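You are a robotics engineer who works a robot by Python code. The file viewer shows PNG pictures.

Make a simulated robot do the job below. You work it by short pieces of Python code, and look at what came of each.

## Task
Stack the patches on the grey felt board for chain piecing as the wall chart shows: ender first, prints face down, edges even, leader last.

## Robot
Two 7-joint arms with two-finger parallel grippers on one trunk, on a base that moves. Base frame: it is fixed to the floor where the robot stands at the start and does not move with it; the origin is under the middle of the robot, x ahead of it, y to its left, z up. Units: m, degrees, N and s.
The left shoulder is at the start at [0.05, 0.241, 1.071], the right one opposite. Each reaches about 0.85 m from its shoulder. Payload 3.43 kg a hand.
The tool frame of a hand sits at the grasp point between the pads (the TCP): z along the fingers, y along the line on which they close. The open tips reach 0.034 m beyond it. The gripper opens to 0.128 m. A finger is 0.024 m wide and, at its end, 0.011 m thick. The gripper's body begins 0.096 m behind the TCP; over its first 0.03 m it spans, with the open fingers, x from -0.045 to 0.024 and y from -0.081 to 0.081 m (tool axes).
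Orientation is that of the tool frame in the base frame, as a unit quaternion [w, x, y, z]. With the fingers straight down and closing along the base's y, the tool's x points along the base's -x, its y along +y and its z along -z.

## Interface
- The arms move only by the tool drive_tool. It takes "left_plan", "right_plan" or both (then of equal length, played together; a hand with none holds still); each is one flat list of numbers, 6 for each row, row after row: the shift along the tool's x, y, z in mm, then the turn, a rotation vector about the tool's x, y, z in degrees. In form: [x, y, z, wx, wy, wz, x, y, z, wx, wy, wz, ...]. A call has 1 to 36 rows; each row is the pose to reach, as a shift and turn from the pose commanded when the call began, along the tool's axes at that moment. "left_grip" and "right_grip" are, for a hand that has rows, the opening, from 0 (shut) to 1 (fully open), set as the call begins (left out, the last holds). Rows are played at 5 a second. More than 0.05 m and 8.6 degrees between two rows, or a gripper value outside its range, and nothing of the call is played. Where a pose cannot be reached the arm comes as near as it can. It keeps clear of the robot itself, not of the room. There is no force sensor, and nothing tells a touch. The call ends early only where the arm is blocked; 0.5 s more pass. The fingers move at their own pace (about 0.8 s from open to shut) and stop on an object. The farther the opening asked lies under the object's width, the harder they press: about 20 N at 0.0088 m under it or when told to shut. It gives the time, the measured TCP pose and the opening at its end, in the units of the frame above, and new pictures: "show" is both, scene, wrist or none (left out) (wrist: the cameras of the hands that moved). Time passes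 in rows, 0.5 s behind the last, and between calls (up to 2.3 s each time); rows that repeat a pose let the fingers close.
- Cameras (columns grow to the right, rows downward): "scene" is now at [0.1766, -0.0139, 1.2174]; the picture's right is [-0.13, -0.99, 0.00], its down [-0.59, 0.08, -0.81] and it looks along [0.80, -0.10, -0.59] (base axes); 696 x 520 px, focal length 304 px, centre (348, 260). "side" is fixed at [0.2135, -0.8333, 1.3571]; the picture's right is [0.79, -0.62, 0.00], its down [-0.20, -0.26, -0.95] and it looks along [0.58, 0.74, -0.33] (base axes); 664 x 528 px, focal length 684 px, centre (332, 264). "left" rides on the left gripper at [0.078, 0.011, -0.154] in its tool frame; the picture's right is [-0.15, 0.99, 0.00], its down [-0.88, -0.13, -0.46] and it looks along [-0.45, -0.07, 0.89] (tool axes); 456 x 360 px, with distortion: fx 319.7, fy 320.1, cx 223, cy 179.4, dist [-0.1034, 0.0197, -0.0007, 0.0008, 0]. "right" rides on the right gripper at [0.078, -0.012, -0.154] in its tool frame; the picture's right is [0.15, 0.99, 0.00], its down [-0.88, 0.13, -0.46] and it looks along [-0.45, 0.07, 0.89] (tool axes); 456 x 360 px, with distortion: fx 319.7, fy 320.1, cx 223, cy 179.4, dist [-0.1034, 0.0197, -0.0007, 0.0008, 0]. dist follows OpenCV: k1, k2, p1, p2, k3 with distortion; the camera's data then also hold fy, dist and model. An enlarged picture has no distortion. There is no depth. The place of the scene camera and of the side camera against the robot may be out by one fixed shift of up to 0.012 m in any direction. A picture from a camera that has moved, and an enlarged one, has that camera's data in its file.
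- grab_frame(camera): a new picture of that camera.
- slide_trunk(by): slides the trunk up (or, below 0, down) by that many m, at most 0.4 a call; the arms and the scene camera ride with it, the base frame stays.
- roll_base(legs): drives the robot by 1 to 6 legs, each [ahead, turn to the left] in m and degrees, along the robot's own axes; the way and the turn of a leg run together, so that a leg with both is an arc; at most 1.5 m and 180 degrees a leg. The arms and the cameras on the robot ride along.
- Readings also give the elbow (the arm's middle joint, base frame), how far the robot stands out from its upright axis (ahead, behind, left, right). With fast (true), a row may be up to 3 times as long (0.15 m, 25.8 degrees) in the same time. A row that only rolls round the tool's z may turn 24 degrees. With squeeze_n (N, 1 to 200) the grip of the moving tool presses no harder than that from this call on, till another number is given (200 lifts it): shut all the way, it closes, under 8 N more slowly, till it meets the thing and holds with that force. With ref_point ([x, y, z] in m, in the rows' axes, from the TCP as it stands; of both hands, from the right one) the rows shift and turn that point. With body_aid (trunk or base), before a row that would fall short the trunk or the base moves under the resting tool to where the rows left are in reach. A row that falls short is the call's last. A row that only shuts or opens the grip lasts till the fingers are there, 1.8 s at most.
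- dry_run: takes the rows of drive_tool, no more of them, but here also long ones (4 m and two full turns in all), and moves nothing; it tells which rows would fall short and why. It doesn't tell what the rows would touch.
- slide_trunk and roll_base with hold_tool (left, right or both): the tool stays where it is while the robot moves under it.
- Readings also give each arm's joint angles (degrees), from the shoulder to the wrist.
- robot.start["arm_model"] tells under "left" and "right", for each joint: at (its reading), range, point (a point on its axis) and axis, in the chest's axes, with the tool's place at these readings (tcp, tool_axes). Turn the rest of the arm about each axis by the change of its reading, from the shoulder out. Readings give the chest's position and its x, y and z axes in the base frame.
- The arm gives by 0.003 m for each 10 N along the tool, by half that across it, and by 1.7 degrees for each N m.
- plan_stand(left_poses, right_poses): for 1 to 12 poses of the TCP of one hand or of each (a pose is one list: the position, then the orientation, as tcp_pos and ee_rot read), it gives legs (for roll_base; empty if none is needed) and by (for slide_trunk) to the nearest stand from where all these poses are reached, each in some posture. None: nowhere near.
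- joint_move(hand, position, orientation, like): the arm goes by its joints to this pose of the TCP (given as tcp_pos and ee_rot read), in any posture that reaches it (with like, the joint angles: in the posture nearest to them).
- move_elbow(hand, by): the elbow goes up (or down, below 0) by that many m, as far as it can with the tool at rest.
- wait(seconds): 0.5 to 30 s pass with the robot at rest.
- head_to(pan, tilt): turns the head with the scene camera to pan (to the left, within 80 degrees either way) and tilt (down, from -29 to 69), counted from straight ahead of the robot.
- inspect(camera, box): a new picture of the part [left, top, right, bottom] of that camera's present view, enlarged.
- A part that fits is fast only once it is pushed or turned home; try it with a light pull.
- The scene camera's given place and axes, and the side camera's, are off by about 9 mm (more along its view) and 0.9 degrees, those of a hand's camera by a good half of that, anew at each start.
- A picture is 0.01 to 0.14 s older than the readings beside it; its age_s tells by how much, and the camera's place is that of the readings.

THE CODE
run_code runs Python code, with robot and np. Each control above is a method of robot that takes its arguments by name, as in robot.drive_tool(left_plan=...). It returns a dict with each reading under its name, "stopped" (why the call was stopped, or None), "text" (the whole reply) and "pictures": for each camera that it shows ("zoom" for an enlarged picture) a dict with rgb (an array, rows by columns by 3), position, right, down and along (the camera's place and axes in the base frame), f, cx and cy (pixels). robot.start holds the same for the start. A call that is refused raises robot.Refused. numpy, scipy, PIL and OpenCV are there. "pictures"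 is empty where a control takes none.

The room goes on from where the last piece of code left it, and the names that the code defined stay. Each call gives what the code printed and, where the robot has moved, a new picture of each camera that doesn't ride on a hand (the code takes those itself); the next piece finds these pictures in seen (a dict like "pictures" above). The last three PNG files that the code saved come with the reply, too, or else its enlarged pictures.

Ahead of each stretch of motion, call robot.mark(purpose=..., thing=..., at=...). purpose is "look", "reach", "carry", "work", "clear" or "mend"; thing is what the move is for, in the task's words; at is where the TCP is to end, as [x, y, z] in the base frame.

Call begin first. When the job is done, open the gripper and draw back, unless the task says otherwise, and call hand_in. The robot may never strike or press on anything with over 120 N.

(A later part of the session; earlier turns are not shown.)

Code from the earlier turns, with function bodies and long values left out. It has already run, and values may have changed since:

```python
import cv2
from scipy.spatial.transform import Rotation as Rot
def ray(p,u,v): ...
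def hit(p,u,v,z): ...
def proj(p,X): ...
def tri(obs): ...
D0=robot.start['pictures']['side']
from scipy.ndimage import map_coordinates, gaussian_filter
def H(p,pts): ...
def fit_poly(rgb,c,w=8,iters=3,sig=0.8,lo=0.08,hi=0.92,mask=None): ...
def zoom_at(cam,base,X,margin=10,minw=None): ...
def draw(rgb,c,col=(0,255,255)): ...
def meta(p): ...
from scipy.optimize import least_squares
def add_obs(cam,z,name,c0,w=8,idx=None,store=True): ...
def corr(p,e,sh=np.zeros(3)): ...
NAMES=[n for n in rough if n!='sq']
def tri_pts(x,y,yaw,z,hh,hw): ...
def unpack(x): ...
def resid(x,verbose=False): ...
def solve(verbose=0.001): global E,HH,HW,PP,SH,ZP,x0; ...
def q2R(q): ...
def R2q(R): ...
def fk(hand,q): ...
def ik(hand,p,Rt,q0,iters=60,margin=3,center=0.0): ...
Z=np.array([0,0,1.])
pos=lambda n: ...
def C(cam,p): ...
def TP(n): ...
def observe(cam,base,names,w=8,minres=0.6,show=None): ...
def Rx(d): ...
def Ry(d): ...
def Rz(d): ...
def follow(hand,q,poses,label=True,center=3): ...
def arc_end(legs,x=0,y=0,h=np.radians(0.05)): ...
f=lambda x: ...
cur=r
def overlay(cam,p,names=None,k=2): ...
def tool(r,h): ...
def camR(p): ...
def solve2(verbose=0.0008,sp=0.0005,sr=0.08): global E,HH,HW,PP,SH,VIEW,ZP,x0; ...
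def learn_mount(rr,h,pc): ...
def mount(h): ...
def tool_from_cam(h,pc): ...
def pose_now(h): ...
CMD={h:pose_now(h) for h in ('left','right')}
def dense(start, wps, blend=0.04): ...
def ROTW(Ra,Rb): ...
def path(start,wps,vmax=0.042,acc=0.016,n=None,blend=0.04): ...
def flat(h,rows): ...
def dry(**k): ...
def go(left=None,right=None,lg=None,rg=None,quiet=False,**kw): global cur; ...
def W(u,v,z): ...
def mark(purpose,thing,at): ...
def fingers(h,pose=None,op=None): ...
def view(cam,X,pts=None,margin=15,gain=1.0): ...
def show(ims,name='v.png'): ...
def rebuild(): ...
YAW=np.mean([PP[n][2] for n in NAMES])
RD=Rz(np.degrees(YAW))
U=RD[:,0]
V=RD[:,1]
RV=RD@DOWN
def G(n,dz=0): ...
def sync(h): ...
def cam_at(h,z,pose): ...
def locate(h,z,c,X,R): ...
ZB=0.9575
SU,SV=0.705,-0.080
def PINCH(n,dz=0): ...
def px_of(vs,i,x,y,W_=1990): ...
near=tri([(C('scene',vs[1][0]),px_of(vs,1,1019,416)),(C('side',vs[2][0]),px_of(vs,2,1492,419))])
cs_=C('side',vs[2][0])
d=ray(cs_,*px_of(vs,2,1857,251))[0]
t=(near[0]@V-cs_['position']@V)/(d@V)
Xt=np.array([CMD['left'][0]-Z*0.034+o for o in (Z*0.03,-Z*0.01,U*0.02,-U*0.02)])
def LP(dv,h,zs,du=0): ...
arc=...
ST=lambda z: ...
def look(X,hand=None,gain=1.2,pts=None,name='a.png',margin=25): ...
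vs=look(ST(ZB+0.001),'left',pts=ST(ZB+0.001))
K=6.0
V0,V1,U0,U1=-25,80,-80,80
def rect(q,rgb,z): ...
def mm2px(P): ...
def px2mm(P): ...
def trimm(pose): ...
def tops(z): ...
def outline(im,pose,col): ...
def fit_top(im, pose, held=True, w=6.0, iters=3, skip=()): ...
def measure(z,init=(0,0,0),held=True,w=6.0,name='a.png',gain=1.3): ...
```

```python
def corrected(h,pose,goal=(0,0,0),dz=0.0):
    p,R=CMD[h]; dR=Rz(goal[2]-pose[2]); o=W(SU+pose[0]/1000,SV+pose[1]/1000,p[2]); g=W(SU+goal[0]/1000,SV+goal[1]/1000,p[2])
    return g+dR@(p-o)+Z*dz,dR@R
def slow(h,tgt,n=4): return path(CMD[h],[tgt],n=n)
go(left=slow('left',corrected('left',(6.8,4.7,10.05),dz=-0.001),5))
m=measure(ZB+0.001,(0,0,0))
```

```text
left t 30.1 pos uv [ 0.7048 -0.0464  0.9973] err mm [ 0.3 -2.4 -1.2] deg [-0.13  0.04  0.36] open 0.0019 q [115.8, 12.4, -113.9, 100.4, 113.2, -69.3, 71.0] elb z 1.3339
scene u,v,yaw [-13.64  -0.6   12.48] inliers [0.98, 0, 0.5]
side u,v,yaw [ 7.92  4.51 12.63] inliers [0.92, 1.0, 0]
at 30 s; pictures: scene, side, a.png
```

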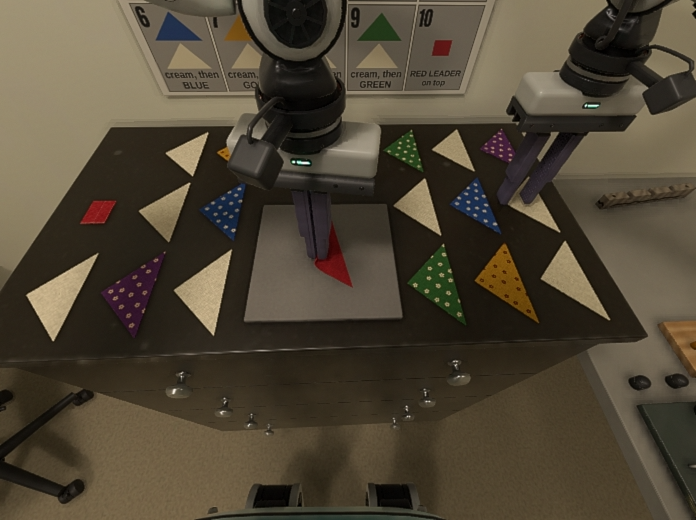

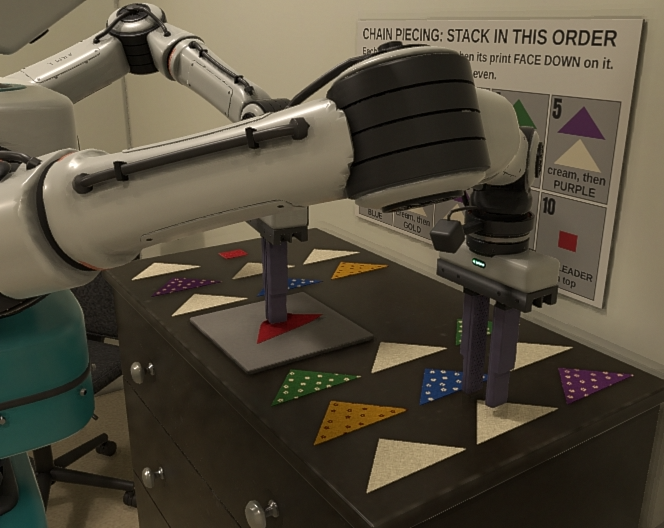

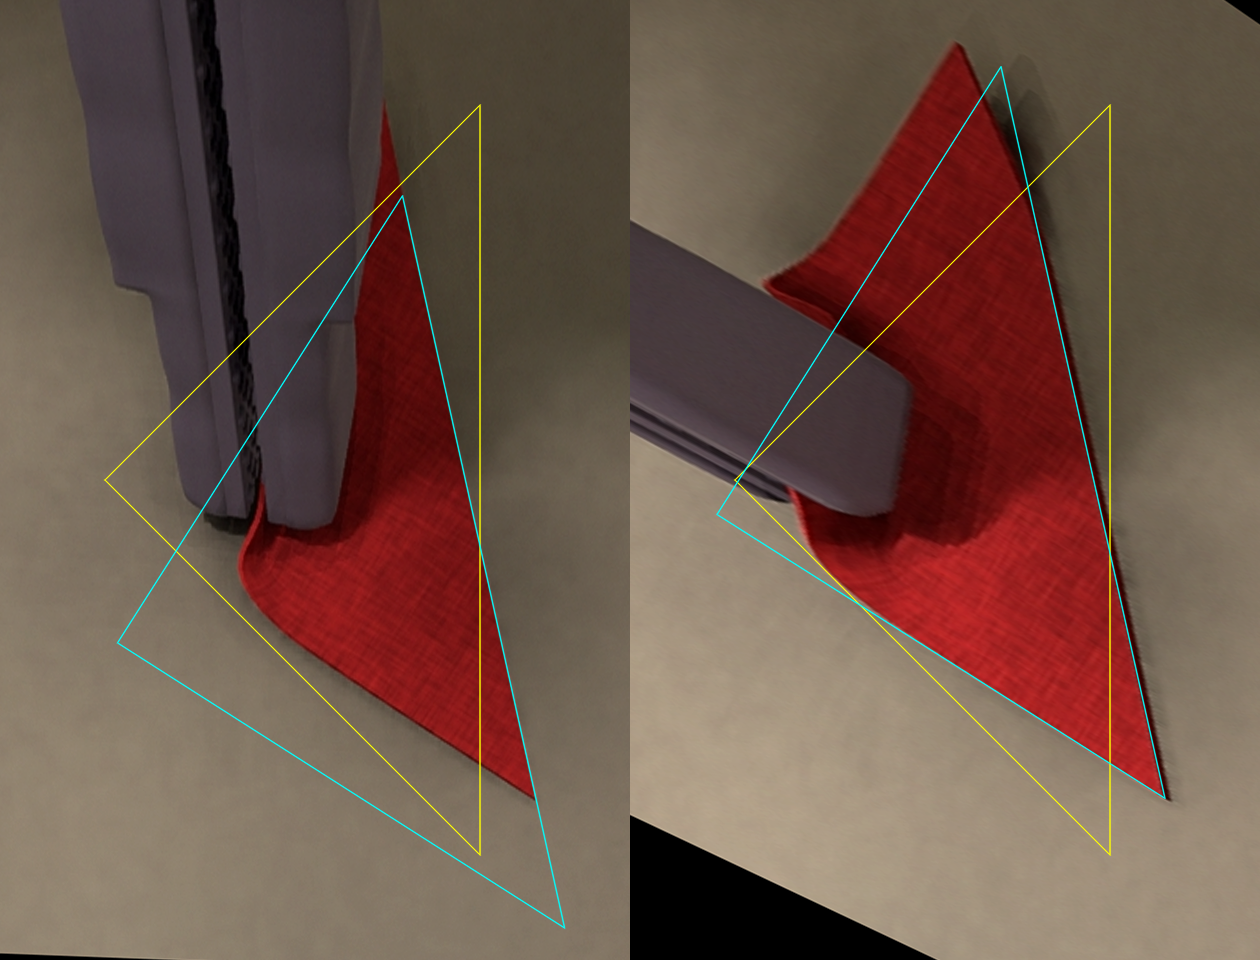

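```python
p,R=CMD['left']
mark('clear','red ender',p+Z*0.05+V*0.03)
go(left=[(p,R),(p+V*0.002+Z*0.001,R),(p+V*0.006+Z*0.008,R),(p+V*0.015+Z*0.028,R),(p+V*0.03+Z*0.05,R)],lg=0.05,squeeze_n=200)
m=measure(ZB+0.001,(7.5,4.5,12),held=False)
```

```text
left t 32.2 pos uv [ 0.7067 -0.0156  1.0467] err mm [ 2.2 -1.5 -1.8] deg [-0.11  0.01 -0.18] open 0.0501 q [120.3, 19.1, -110.5, 103.5, 116.4, -75.0, 67.9] elb z 1.3498
scene u,v,yaw [ 7.61  3.84 12.19] inliers [1.0, 0.87, 0.54]
side u,v,yaw [ 7.77  4.46 12.37] inliers [1.0, 1.0, 0.67]
at 32 s; pictures: scene, side, a.png
```

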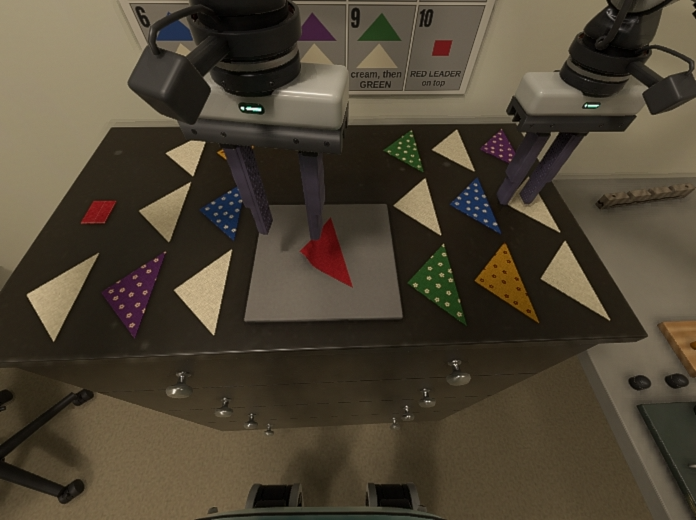

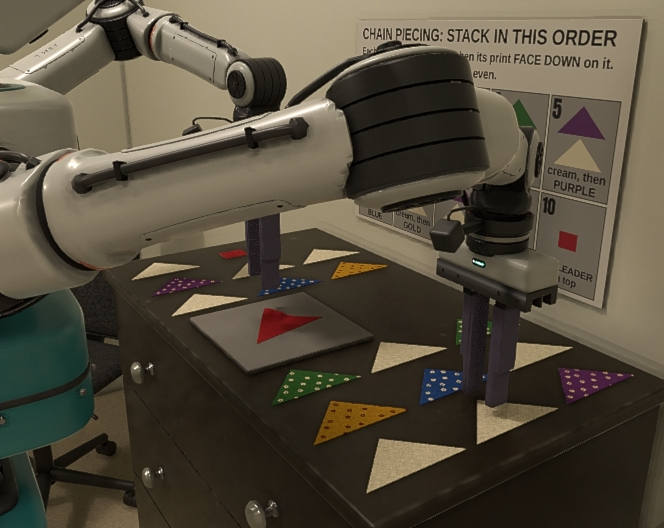

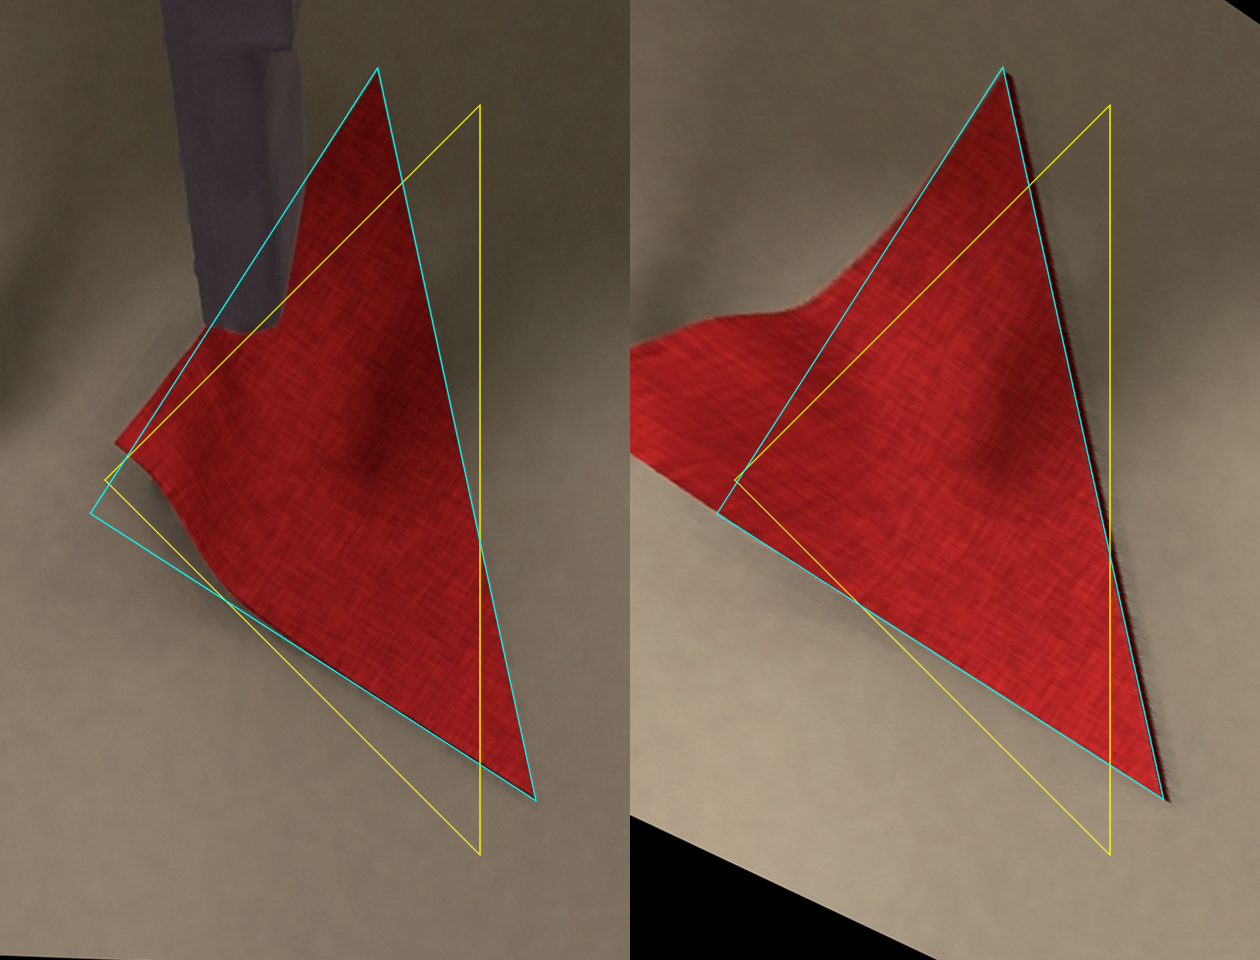

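```python
vs=look(ST(ZB+0.005),'left',gain=1.4,margin=15)
print([v[1].shape for v in vs])
```

```text
[(360, 456, 3), (520, 696, 3), (528, 664, 3)]
at 32 s; pictures: a.png
```

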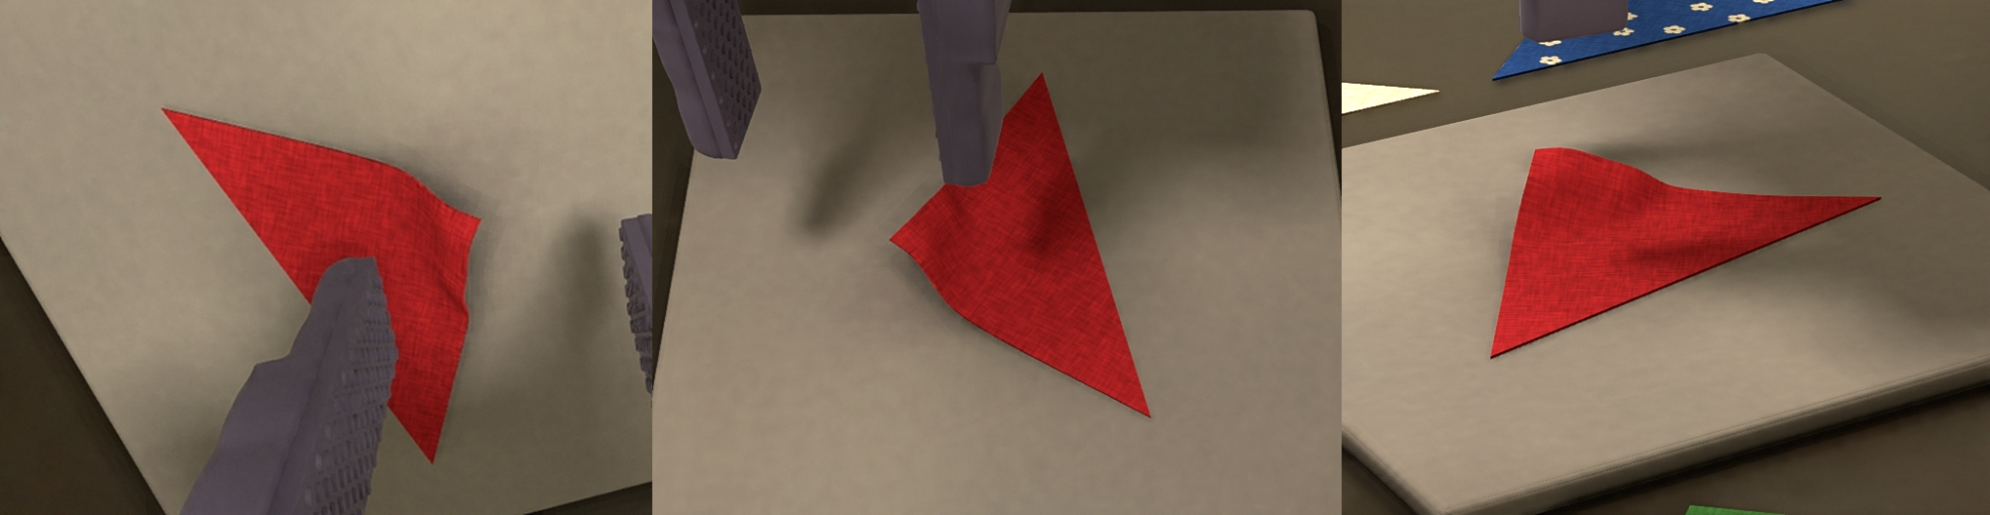

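```python
LEFTOVER=[n for n in NAMES if n!='red']
def finger_mask(h,q,pose,op,shape):
    M=np.ones(shape[:2],np.uint8); p,R=pose
    for s in (-1,1):
        P=np.array([p+R@[x,s*(op/2+y),z] for x in (-0.015,0.015) for (y,z) in ((-0.002,0.036),(0.014,0.036),(-0.002,-0.09),(0.024,-0.09),(0.02,0.0))])
        cv2.fillConvexPoly(M,cv2.convexHull(np.round(proj(q,P)).astype(np.int32)),0)
    M[232:]=0 if h=='right' else M[232:]; M[238:]=0
    return M
def locate_all(h,pose=None,names=None,w=6,dbg=None,free_rot=True):
    pc=robot.grab_frame(camera=h)['pictures'][h]; pose=pose or CMD[h]; op=cur[h+'_opening']
    I=gaussian_filter(pc['rgb'].astype(float),(0.6,0.6,0)).max(-1); x=np.zeros(6)
    P_=lambda x:(pose[0]+x[:3],Rot.from_rotvec(x[3:]).as_matrix()@pose[1])
    M=finger_mask(h,cam_at(h,pc,pose),pose,op,I.shape); A=[];B=[]
    for n in names or LEFTOVER:
        T=TP(n)
        for i in range(3):
            a,b=T[i],T[(i+1)%3]; nr=np.cross(b-a,Z); nr*=np.sign(nr@(a-T.mean(0)))/np.linalg.norm(nr)
            for s in np.linspace(0.12,0.88,25): A.append(a+s*(b-a)); B.append((b-a)/np.linalg.norm(b-a))
    A=np.array(A); B=np.array(B); q=cam_at(h,pc,pose); d=A-q['position']
    keep=(d@q['along']>0.05)&((d@q['along'])/np.linalg.norm(d,axis=1)>0.72); A,B=A[keep],B[keep]
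    for it in range(4):
        q=cam_at(h,pc,P_(x)); a=proj(q,A); t=proj(q,A+0.001*B)-a; t/=np.linalg.norm(t,axis=1)[:,None]; n=np.c_[t[:,1],-t[:,0]]
        o=np.arange(-w,w+.01,0.25); P=a[:,None]+o[None,:,None]*n[:,None]
        ok=map_coordinates(M.astype(float),[P[...,1],P[...,0]],order=0,cval=0).min(1)>0.5
        Vv=map_coordinates(I,[P[...,1],P[...,0]],order=1); Gd=np.abs(Vv[:,4:]-Vv[:,:-4]); oo=o[2:-2]; j=Gd.argmax(1); g=Gd.max(1)
        Wt=np.clip(Gd-0.5*g[:,None],0,None)*(np.abs(oo[None]-oo[j][:,None])<1.6); e=(Wt*oo).sum(1)/(Wt.sum(1)+1e-9); ok&=g>6
        tg=(a+e[:,None]*n)[ok]
        f=lambda x:np.r_[((proj(cam_at(h,pc,P_(x)),A[ok])-tg)*n[ok]).sum(1)/0.5,x[:3]/0.004,x[3:]/np.radians(0.06 if free_rot else 0.002)]
        s=least_squares(f,x,loss='soft_l1',x_scale=0.001); x=s.x; w=max(2.5,w*0.6)
    print(h,'true-cmd mm',(x[:3]@RD*1000).round(2),'deg',np.degrees(x[3:]@RD).round(2),'n',ok.sum(),'med px %.2f'%(np.median(np.abs(s.fun[:-6]))*0.5))
    if dbg:
        im=cv2.resize((pc['rgb']*(0.6+0.4*M[...,None])).astype(np.uint8),None,fx=2,fy=2); show([draw(im,tg*2+0.5)],dbg)
    return x[:3]
offR=locate_all('right',dbg='a.png'); offL=locate_all('left',dbg='b.png')
```

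```text
right true-cmd mm [0.45 0.27 0.2 ] deg [ 0.03 -0.01 -0.13] n 159 med px 0.17
left true-cmd mm [ 0.15 -0.55 -2.47] deg [-0.7  -0.25 -0.12] n 207 med px 0.10
at 32 s; pictures: a.png, b.png
```

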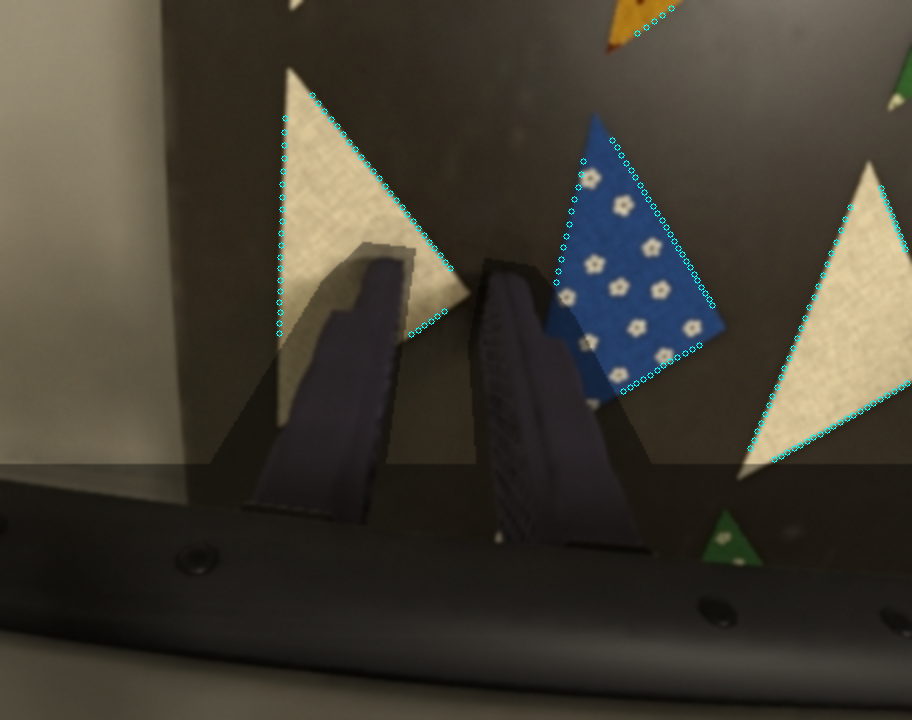

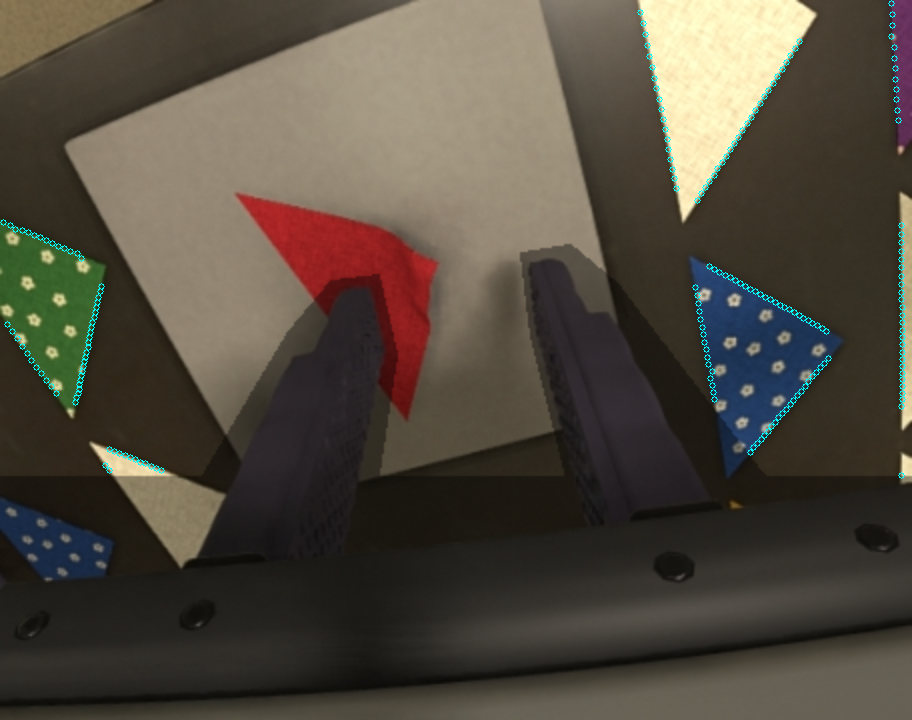

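```python
n='cR2'; pc=PINCH(n)+V*0.0005-offR
mark('reach','cream triangle (pair 2)',pc)
go(right=[(pc+Z*0.004,RV),(pc-Z*0.0012,RV)])
go(right=[(pc-Z*0.0012,RV)],rg=0.013,squeeze_n=7)
Xt=np.array([pc-Z*0.034+o for o in (Z*0.02,V*0.02,-V*0.02,U*0.025,-U*0.025)])
vs=look(Xt,'right',margin=5,gain=1.4,name='a.png')
```

```text
right t 32.9 pos uv [ 0.8014 -0.3491  0.985 ] err mm [0.9 0.6 2.8] deg [ 0.08 -0.2  -0.11] open 0.0259 q [113.6, 44.7, -122.5, 88.9, -72.6, 75.5, -144.9] elb z 1.2907
right t 34.7 pos uv [ 0.8014 -0.3489  0.985 ] err mm [0.9 0.9 2.9] deg [ 0.08 -0.2  -0.02] open 0.0123 q [113.5, 44.7, -122.3, 88.9, -72.7, 75.5, -145.0] elb z 1.2876
at 35 s; pictures: scene, side, a.png
```

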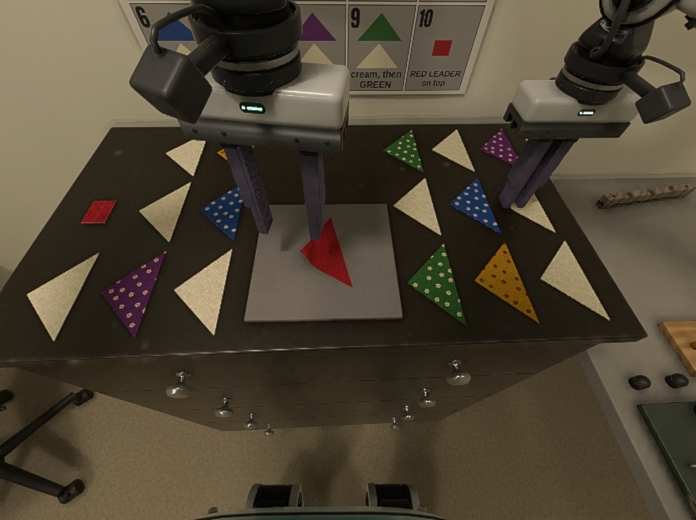

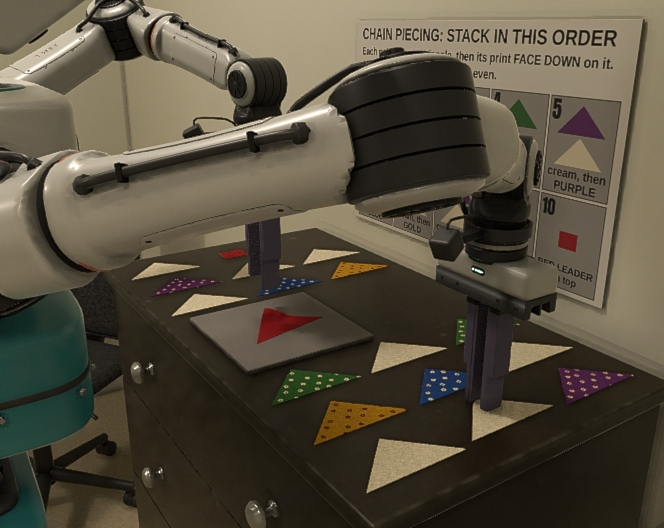

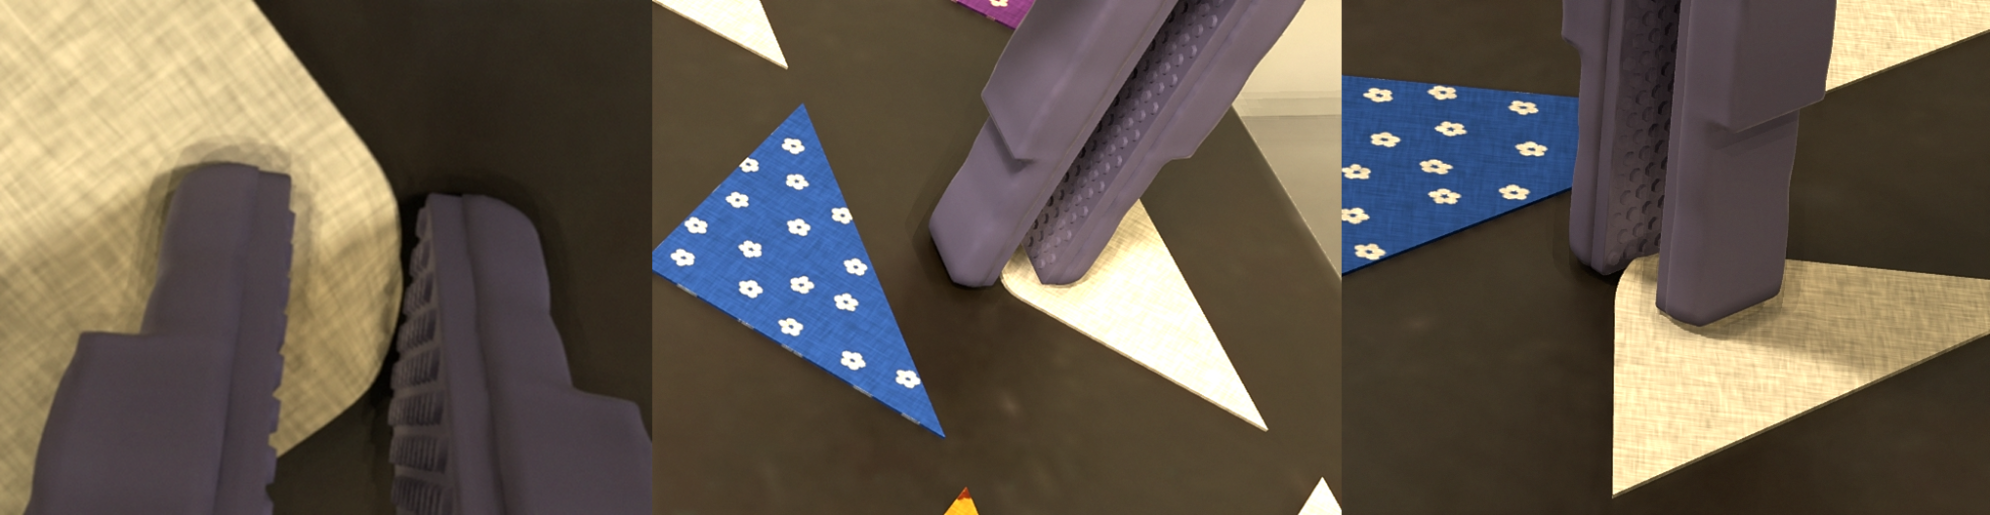

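```python
# stack frame follows the ender
T=trimm((7.7,4.2,12.3)); pm=(T[1]+T[2])/2; ax=(T[0]-pm)/62.5; q_=pm+ax*46
pp=W(SU+q_[0]/1000,SV+q_[1]/1000,ZB+0.034); Rp=Rz(12.3)@RV
mark('work','red ender',pp)
go(left=path(CMD['left'],[(pp+Z*0.025,Rp,0.02),(pp+Z*0.0008,Rp)],vmax=0.015,acc=0.008,n=7),lg=0.0)
vs=look(ST(ZB+0.005),'left',gain=1.4,margin=15,name='a.png')
```

```text
left t 37.2 pos uv [ 0.7044 -0.0334  0.9934] err mm [ 1.5 -2.5  1.1] deg [-0.1  -0.14  0.09] open 0.0 q [118.3, 13.3, -117.6, 102.9, 114.4, -66.1, 92.3] elb z 1.3422
at 37 s; pictures: scene, side, a.png
```

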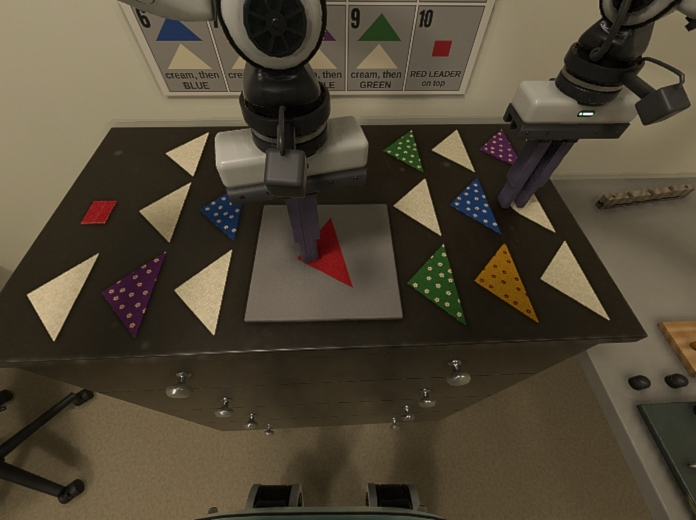

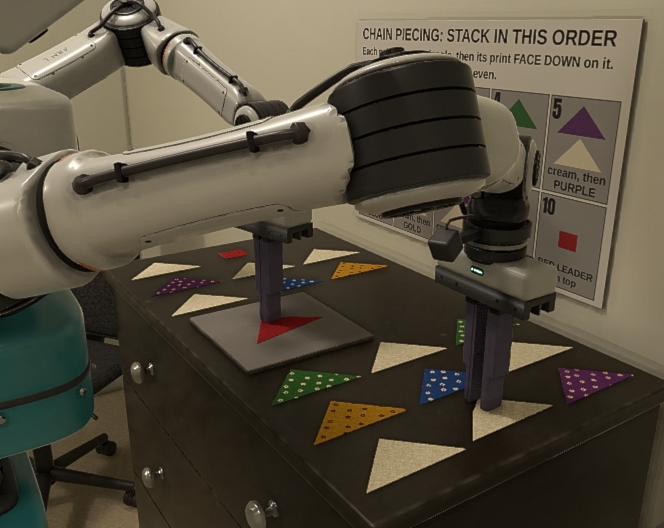

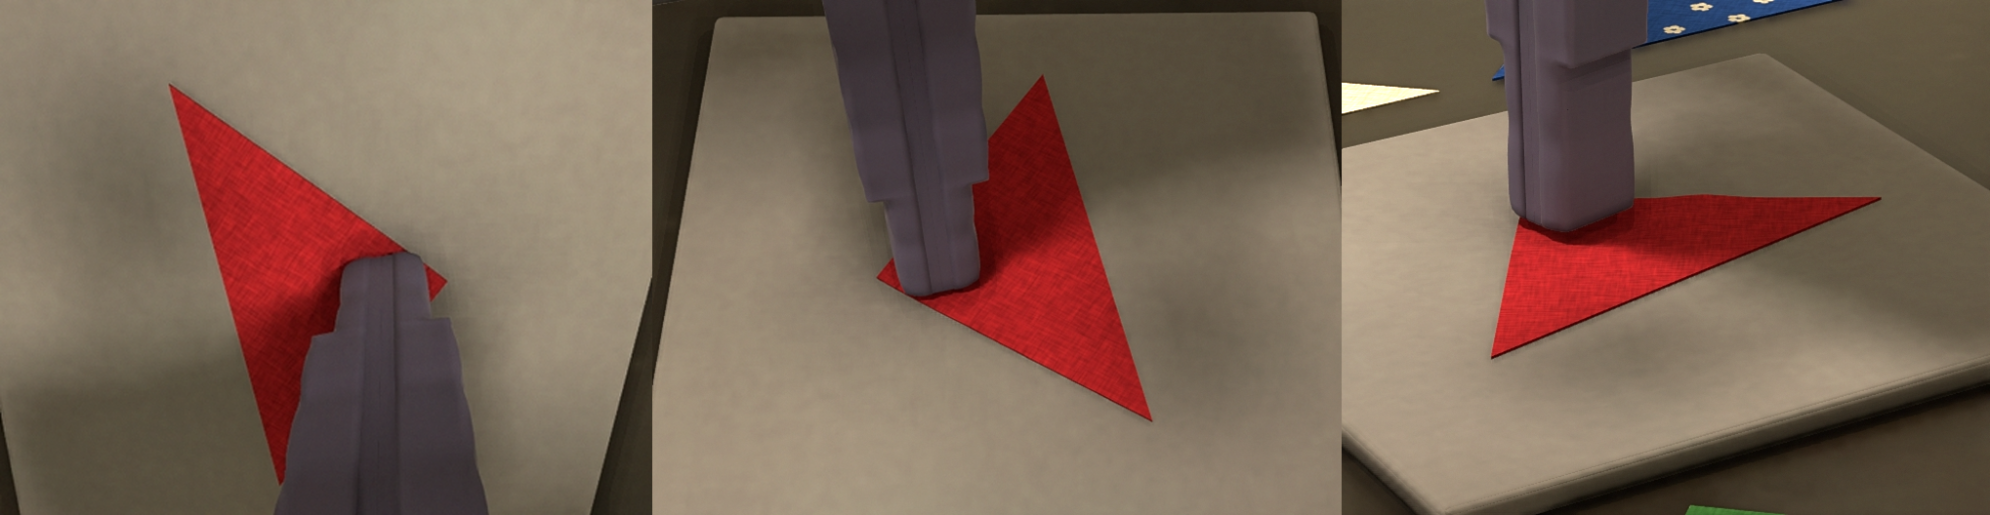

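```python
mark('reach','gold print (pair 2)',PINCH('goldL'))
p,R=CMD['left']
rows=[(p+Z*0.005,R)]; rows+=path(rows[-1],[(p+Z*0.06,R,0.04),(PINCH('goldL',0.06),RV,0.05),(PINCH('goldL',0.010),RV)])
go(left=rows[:2]); go(left=rows[2:],lg=0.026,squeeze_n=200)
vs=look(ST(ZB+0.005),None,gain=1.4,margin=15,name='b.png')
m=measure(ZB+0.001,(7.5,4.5,12),held=False)
```

```text
left t 38.0 pos uv [ 0.7054 -0.0322  1.0073] err mm [ 2.5 -1.4  0.4] deg [ 0.01 -0.3  -0.09] open 0.0 q [119.3, 13.8, -116.3, 102.6, 115.5, -67.7, 91.6] elb z 1.3468
left t 40.7 pos uv [0.9425 0.1292 0.9948] err mm [ 1.6 -0.5  1.2] deg [-0.04  0.05  0.2 ] open 0.0258 q [101.1, 13.9, -115.9, 40.7, 114.7, -83.8, 25.4] elb z 1.252
scene u,v,yaw [ 7.45  4.14 12.28] inliers [1.0, 0.88, 0.85]
side u,v,yaw [ 7.75  4.33 12.37] inliers [1.0, 1.0, 0.83]
at 41 s; pictures: scene, side, b.png, a.png
```

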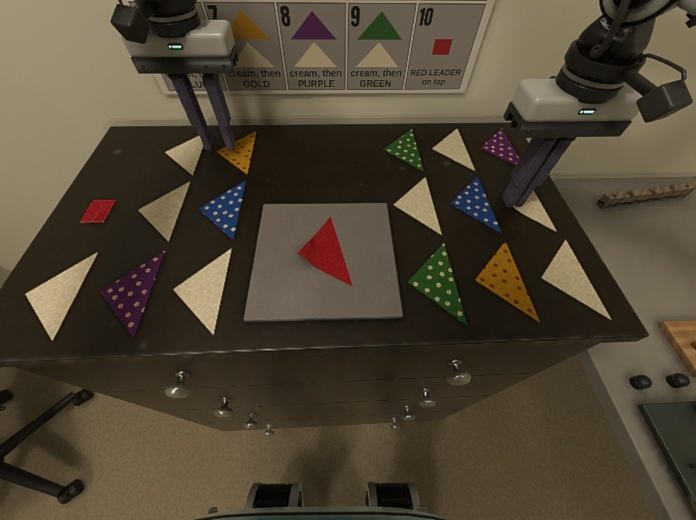

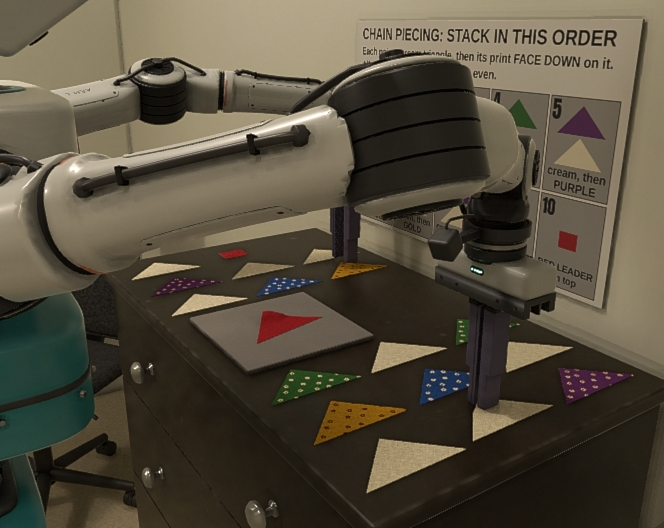

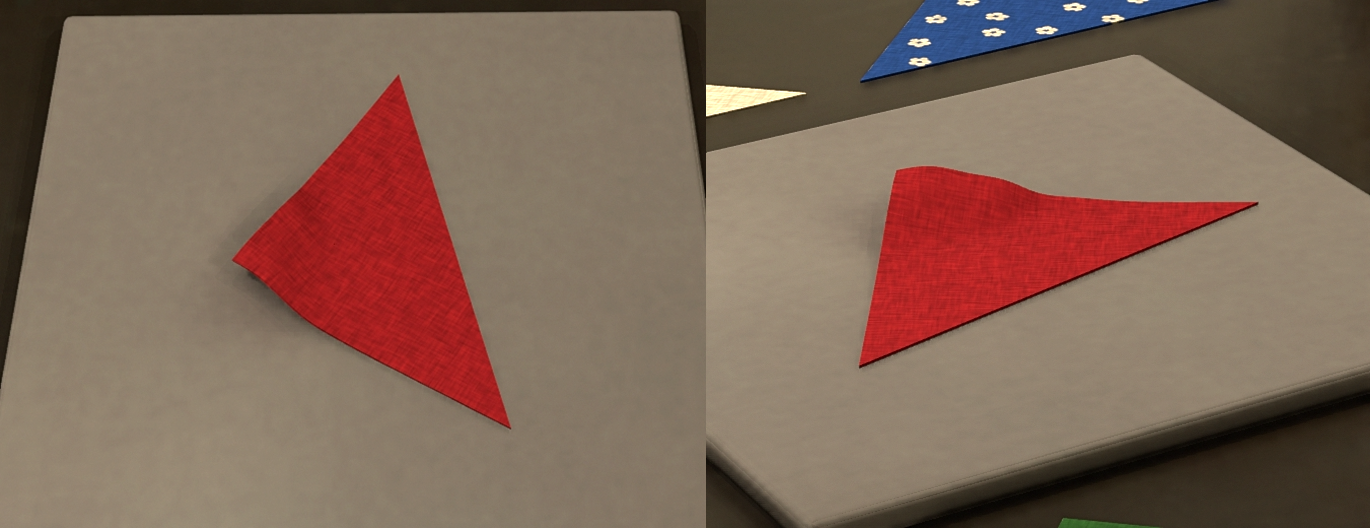

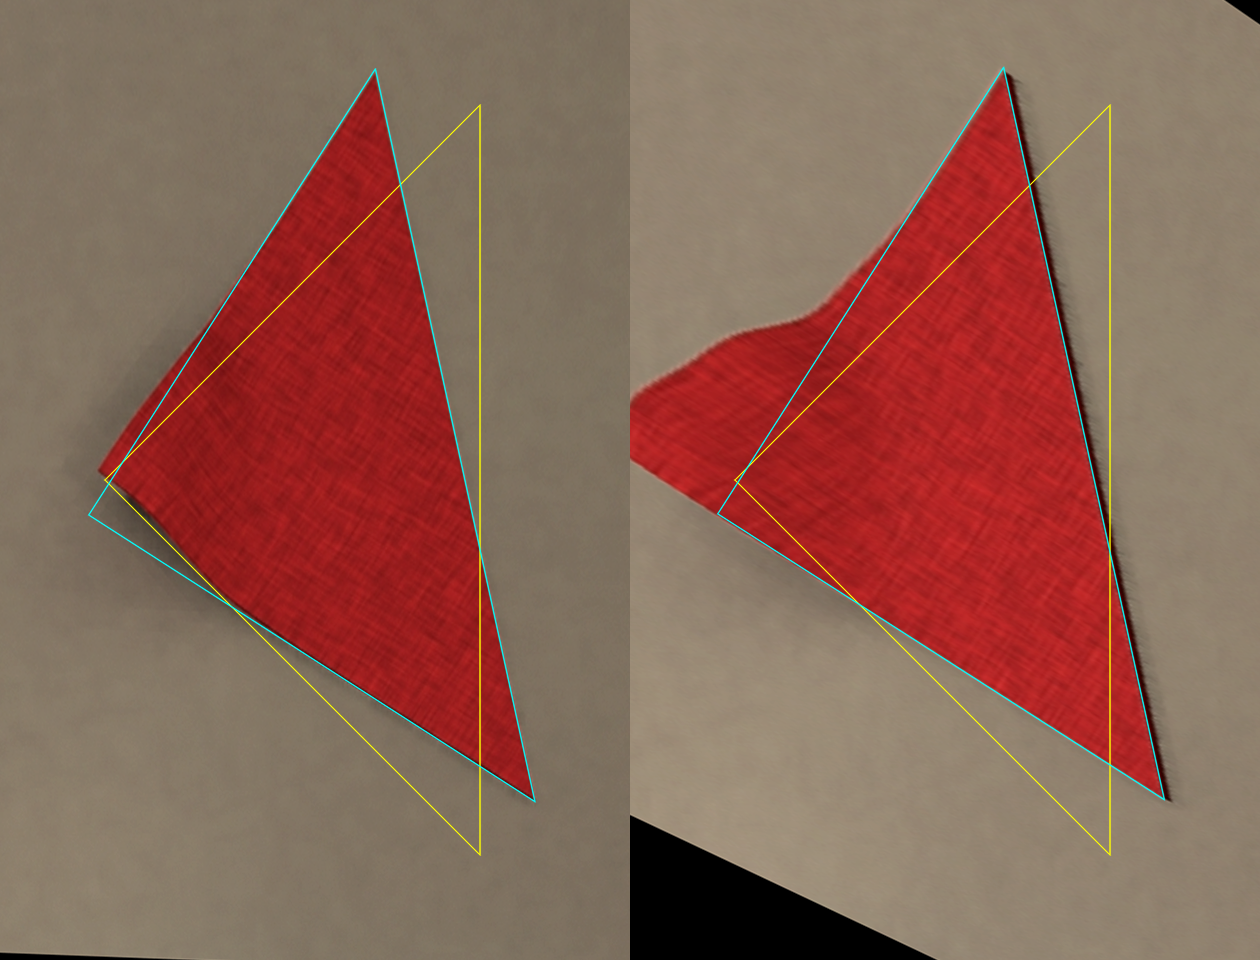

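```python
print(cur['text'])
vs=look(Xt,'right',margin=5,gain=1.4,name='a.png')
```

```text
t: 40.7
left_tcp_pos: [0.9514, 0.0478, 0.9929]
left_ee_rot: [0.001, 0.04, 0.999, 0.0]
left_opening: 0.0258
left_joint angles: [101.1, 13.9, -115.9, 40.7, 114.7, -83.8, 25.4]
left_elbow: [0.6816, 0.1817, 1.252]
right_tcp_pos: [0.7686, -0.4168, 0.9846]
right_ee_rot: [0.002, 0.042, 0.999, -0.002]
right_opening: 0.0038
right_joint angles: [113.8, 44.7, -122.2, 89.0, -72.9, 75.9, -144.9]
right_elbow: [0.5074, -0.5468, 1.2888]
left joints allow a turn about the tool's z of: [200.0, -150.0]
trunk travel left (down, up): [-0.377, 0.024]
robot x, y, heading: [0.2997, -0.0702, -7.3]
stands out: [0.679, 0.28, 0.369, 0.52]
chest position: [0.2966, -0.0698, 1.204]
chest axes: [[0.9921, -0.1251, 0.0005], [0.1251, 0.9921, -0.0002], [-0.0004, 0.0003, 1.0]]
head pan, tilt: [-0.1, 55.9]
at 41 s; pictures: a.png
```

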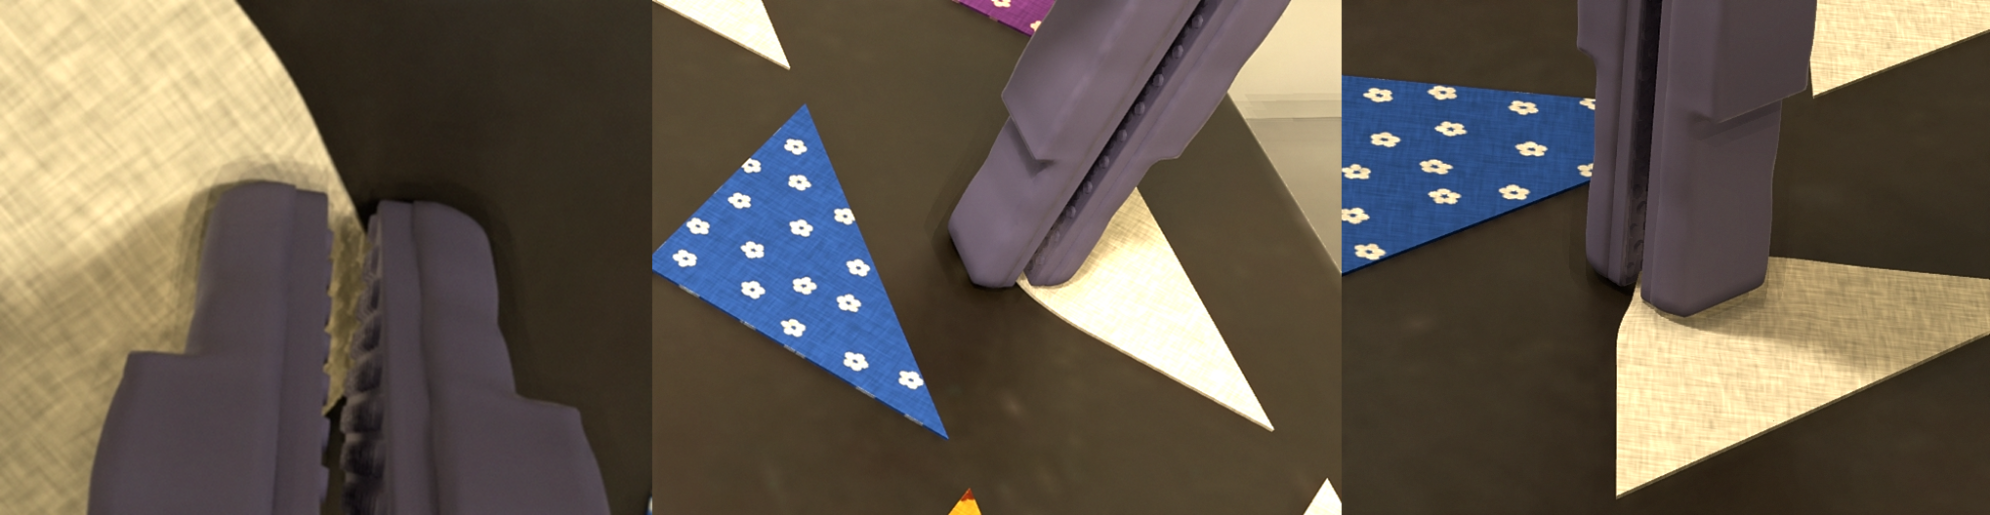

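```python
SO=W(SU+0.0076,SV+0.0042,0); SYAW=np.degrees(YAW)+12.32; RS=Rz(SYAW); SUv,SVv=RS[:,0],RS[:,1]
def WS(u,v,z): return SO+RS@np.array([u,v,0])+Z*z
def toS(p): return (np.asarray(p)-SO)@RS
def rect(q,rgb,z):
    vv=V1-(np.arange(int((V1-V0)*K))+0.5)/K; uu=U1-(np.arange(int((U1-U0)*K))+0.5)/K
    Vg,Ug=np.meshgrid(vv,uu); X=np.c_[Ug.ravel()/1000,Vg.ravel()/1000,np.full(Ug.size,z)]@RS.T+SO
    px=proj(q,X).astype(np.float32).reshape(*Ug.shape,2)
    return cv2.remap(rgb,px[...,0],px[...,1],cv2.INTER_CUBIC)
def tops(z,cams=('scene','side')):
    X=np.array([WS(a/1000,b/1000,z) for a,b in ((-76,-12),(76,-12),(76,15),(-76,15),(0,75))]); out={}
    for cam in cams:
        base={'side':D0}.get(cam) or robot.grab_frame(camera=cam)['pictures'][cam]
        zz=zoom_at(cam,C(cam,base),X,margin=3); out[cam]=(zz,rect(C(cam,zz),zz['rgb'],z))
    return out
ST=lambda z:np.array([WS(0,0.0625,z),WS(-0.0625,0,z),WS(0.0625,0,z)])
p,R=CMD['right']
go(right=[(p,R)],rg=0.0)
mark('carry','cream triangle (pair 2)',WS(0,0.04,ZB+0.045))
go(right=path(CMD['right'],[(p+Z*0.075,R)],vmax=0.025,acc=0.007))
def hangX(h): 
    p,R=CMD[h]; return np.array([p+R@o for o in ([0,0,0.02],[0,0,0.085],[0.066,0,0.08],[-0.066,0,0.08])])
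vs=look(hangX('right'),'right',margin=10,name='a.png')
```

```text
right t 42.0 pos uv [ 0.8011 -0.35    0.9855] err mm [ 0.6 -0.3  3.4] deg [-0.1  -0.38  0.14] open 0.0018 q [113.7, 44.8, -122.1, 89.1, -72.9, 75.8, -144.9] elb z 1.2888
right t 43.9 pos uv [ 0.802  -0.349   1.0577] err mm [1.5 0.7 0.6] deg [-0.08  0.25  0.14] open 0.0019 q [119.9, 43.9, -119.2, 86.2, -68.4, 84.7, -146.6] elb z 1.3181
at 44 s; pictures: scene, side, a.png
```

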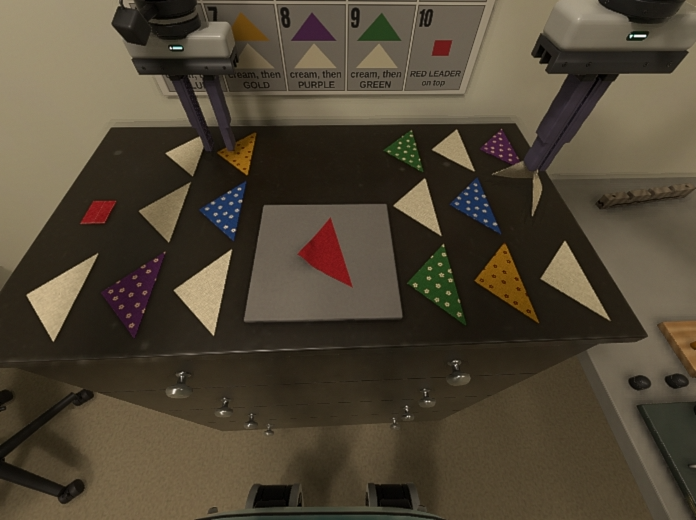

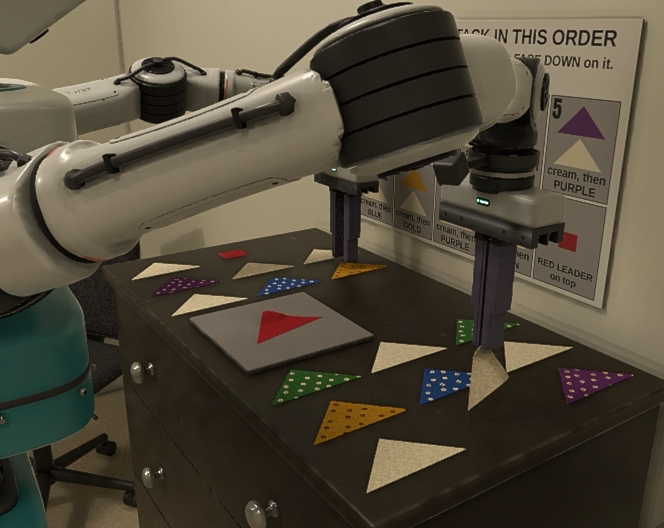

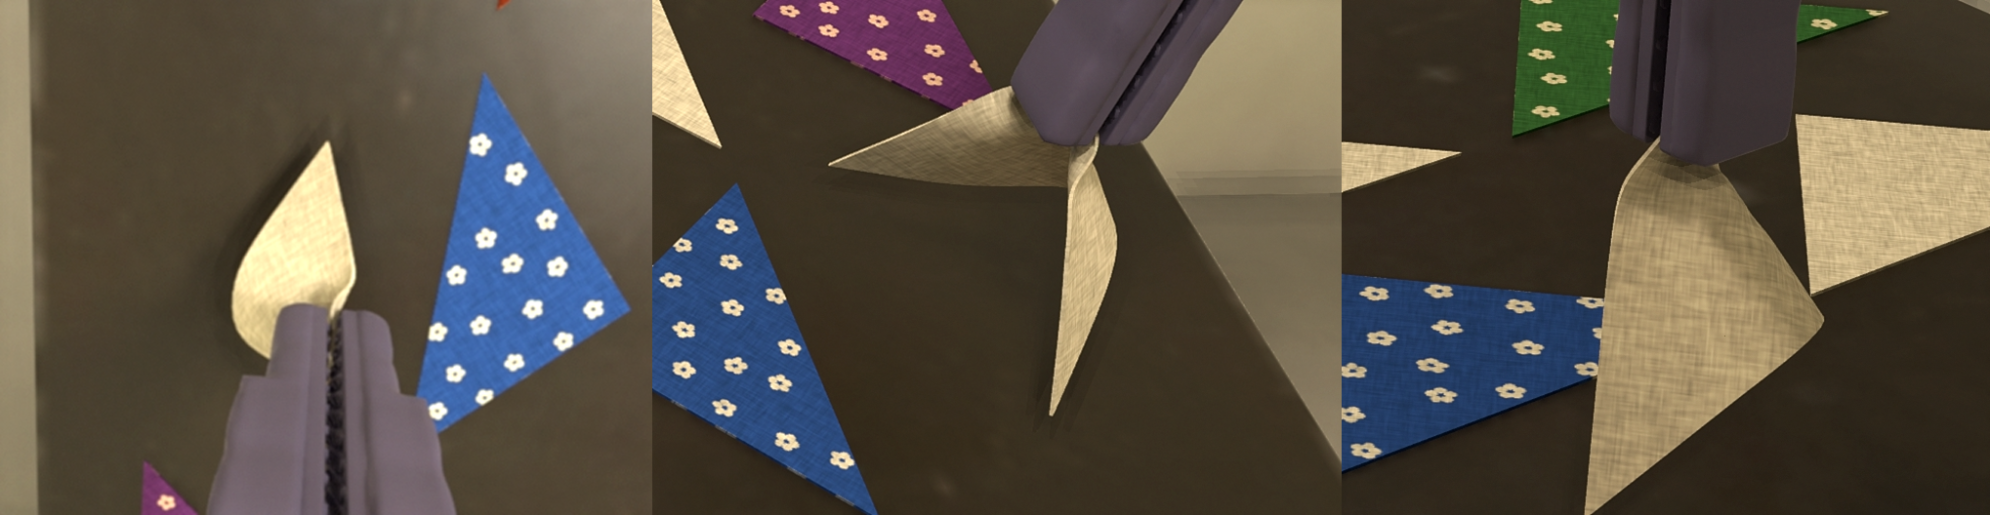

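```python
cS,cD=C('scene',vs[1][0]),C('side',vs[2][0]); cH=cam_at('right',vs[0][0],CMD['right'])
tip=CMD['right'][0]-Z*0.034
near=tri([(cS,px_of(vs,1,1052,416)),(cH,px_of(vs,0,328,140))]); print('near',(near[0]-tip)@RD*1000,near[1])
d=ray(cS,*px_of(vs,1,828,165))[0]
for t in np.arange(0.50,0.60,0.005):
    X=cS['position']+t*d; r_=(X-tip)@RD*1000; 
    if np.linalg.norm(r_)<90: print(r_.round(1),np.linalg.norm(r_).round(1))
d=ray(cD,*px_of(vs,2,1824,320))[0]
for t in np.arange(0.70,0.85,0.01):
    X=cD['position']+t*d; r_=(X-tip)@RD*1000; 
    if np.linalg.norm(r_)<60: print('mid',r_.round(1),np.linalg.norm(r_).round(1))
```

```text
near [-41.14721155  -6.36723826 -57.29797251] [np.float64(0.0016698505363357985), np.float64(0.0016698505363356183)]
[  2.8  52.3 -15.8] 54.8
[  6.1  50.1 -18.7] 53.8
[  9.5  47.8 -21.6] 53.3
[ 12.9  45.5 -24.5] 53.2
[ 16.3  43.2 -27.4] 53.7
[ 19.7  40.9 -30.3] 54.5
[ 23.1  38.6 -33.1] 55.8
[ 26.4  36.3 -36. ] 57.6
[ 29.8  34.  -38.9] 59.7
[ 33.2  31.7 -41.8] 62.1
[ 36.6  29.4 -44.7] 64.8
[ 40.   27.1 -47.5] 67.8
[ 43.3  24.8 -50.4] 71.0
[ 46.7  22.5 -53.3] 74.4
[ 50.1  20.2 -56.2] 78.0
[ 53.5  18.  -59.1] 81.7
[ 56.9  15.7 -61.9] 85.5
[ 60.3  13.4 -64.8] 89.5
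mid [-20.8 -51.1  -9.2] 55.9
mid [-14.  -45.4 -13.8] 49.4
mid [ -7.2 -39.6 -18.5] 44.3
mid [ -0.4 -33.9 -23.1] 41.1
mid [  6.4 -28.2 -27.7] 40.1
mid [ 13.1 -22.5 -32.4] 41.6
mid [ 19.9 -16.8 -37. ] 45.3
mid [ 26.7 -11.1 -41.6] 50.7
mid [ 33.5  -5.4 -46.3] 57.4
at 44 s; pictures: none, as the robot has not moved
```

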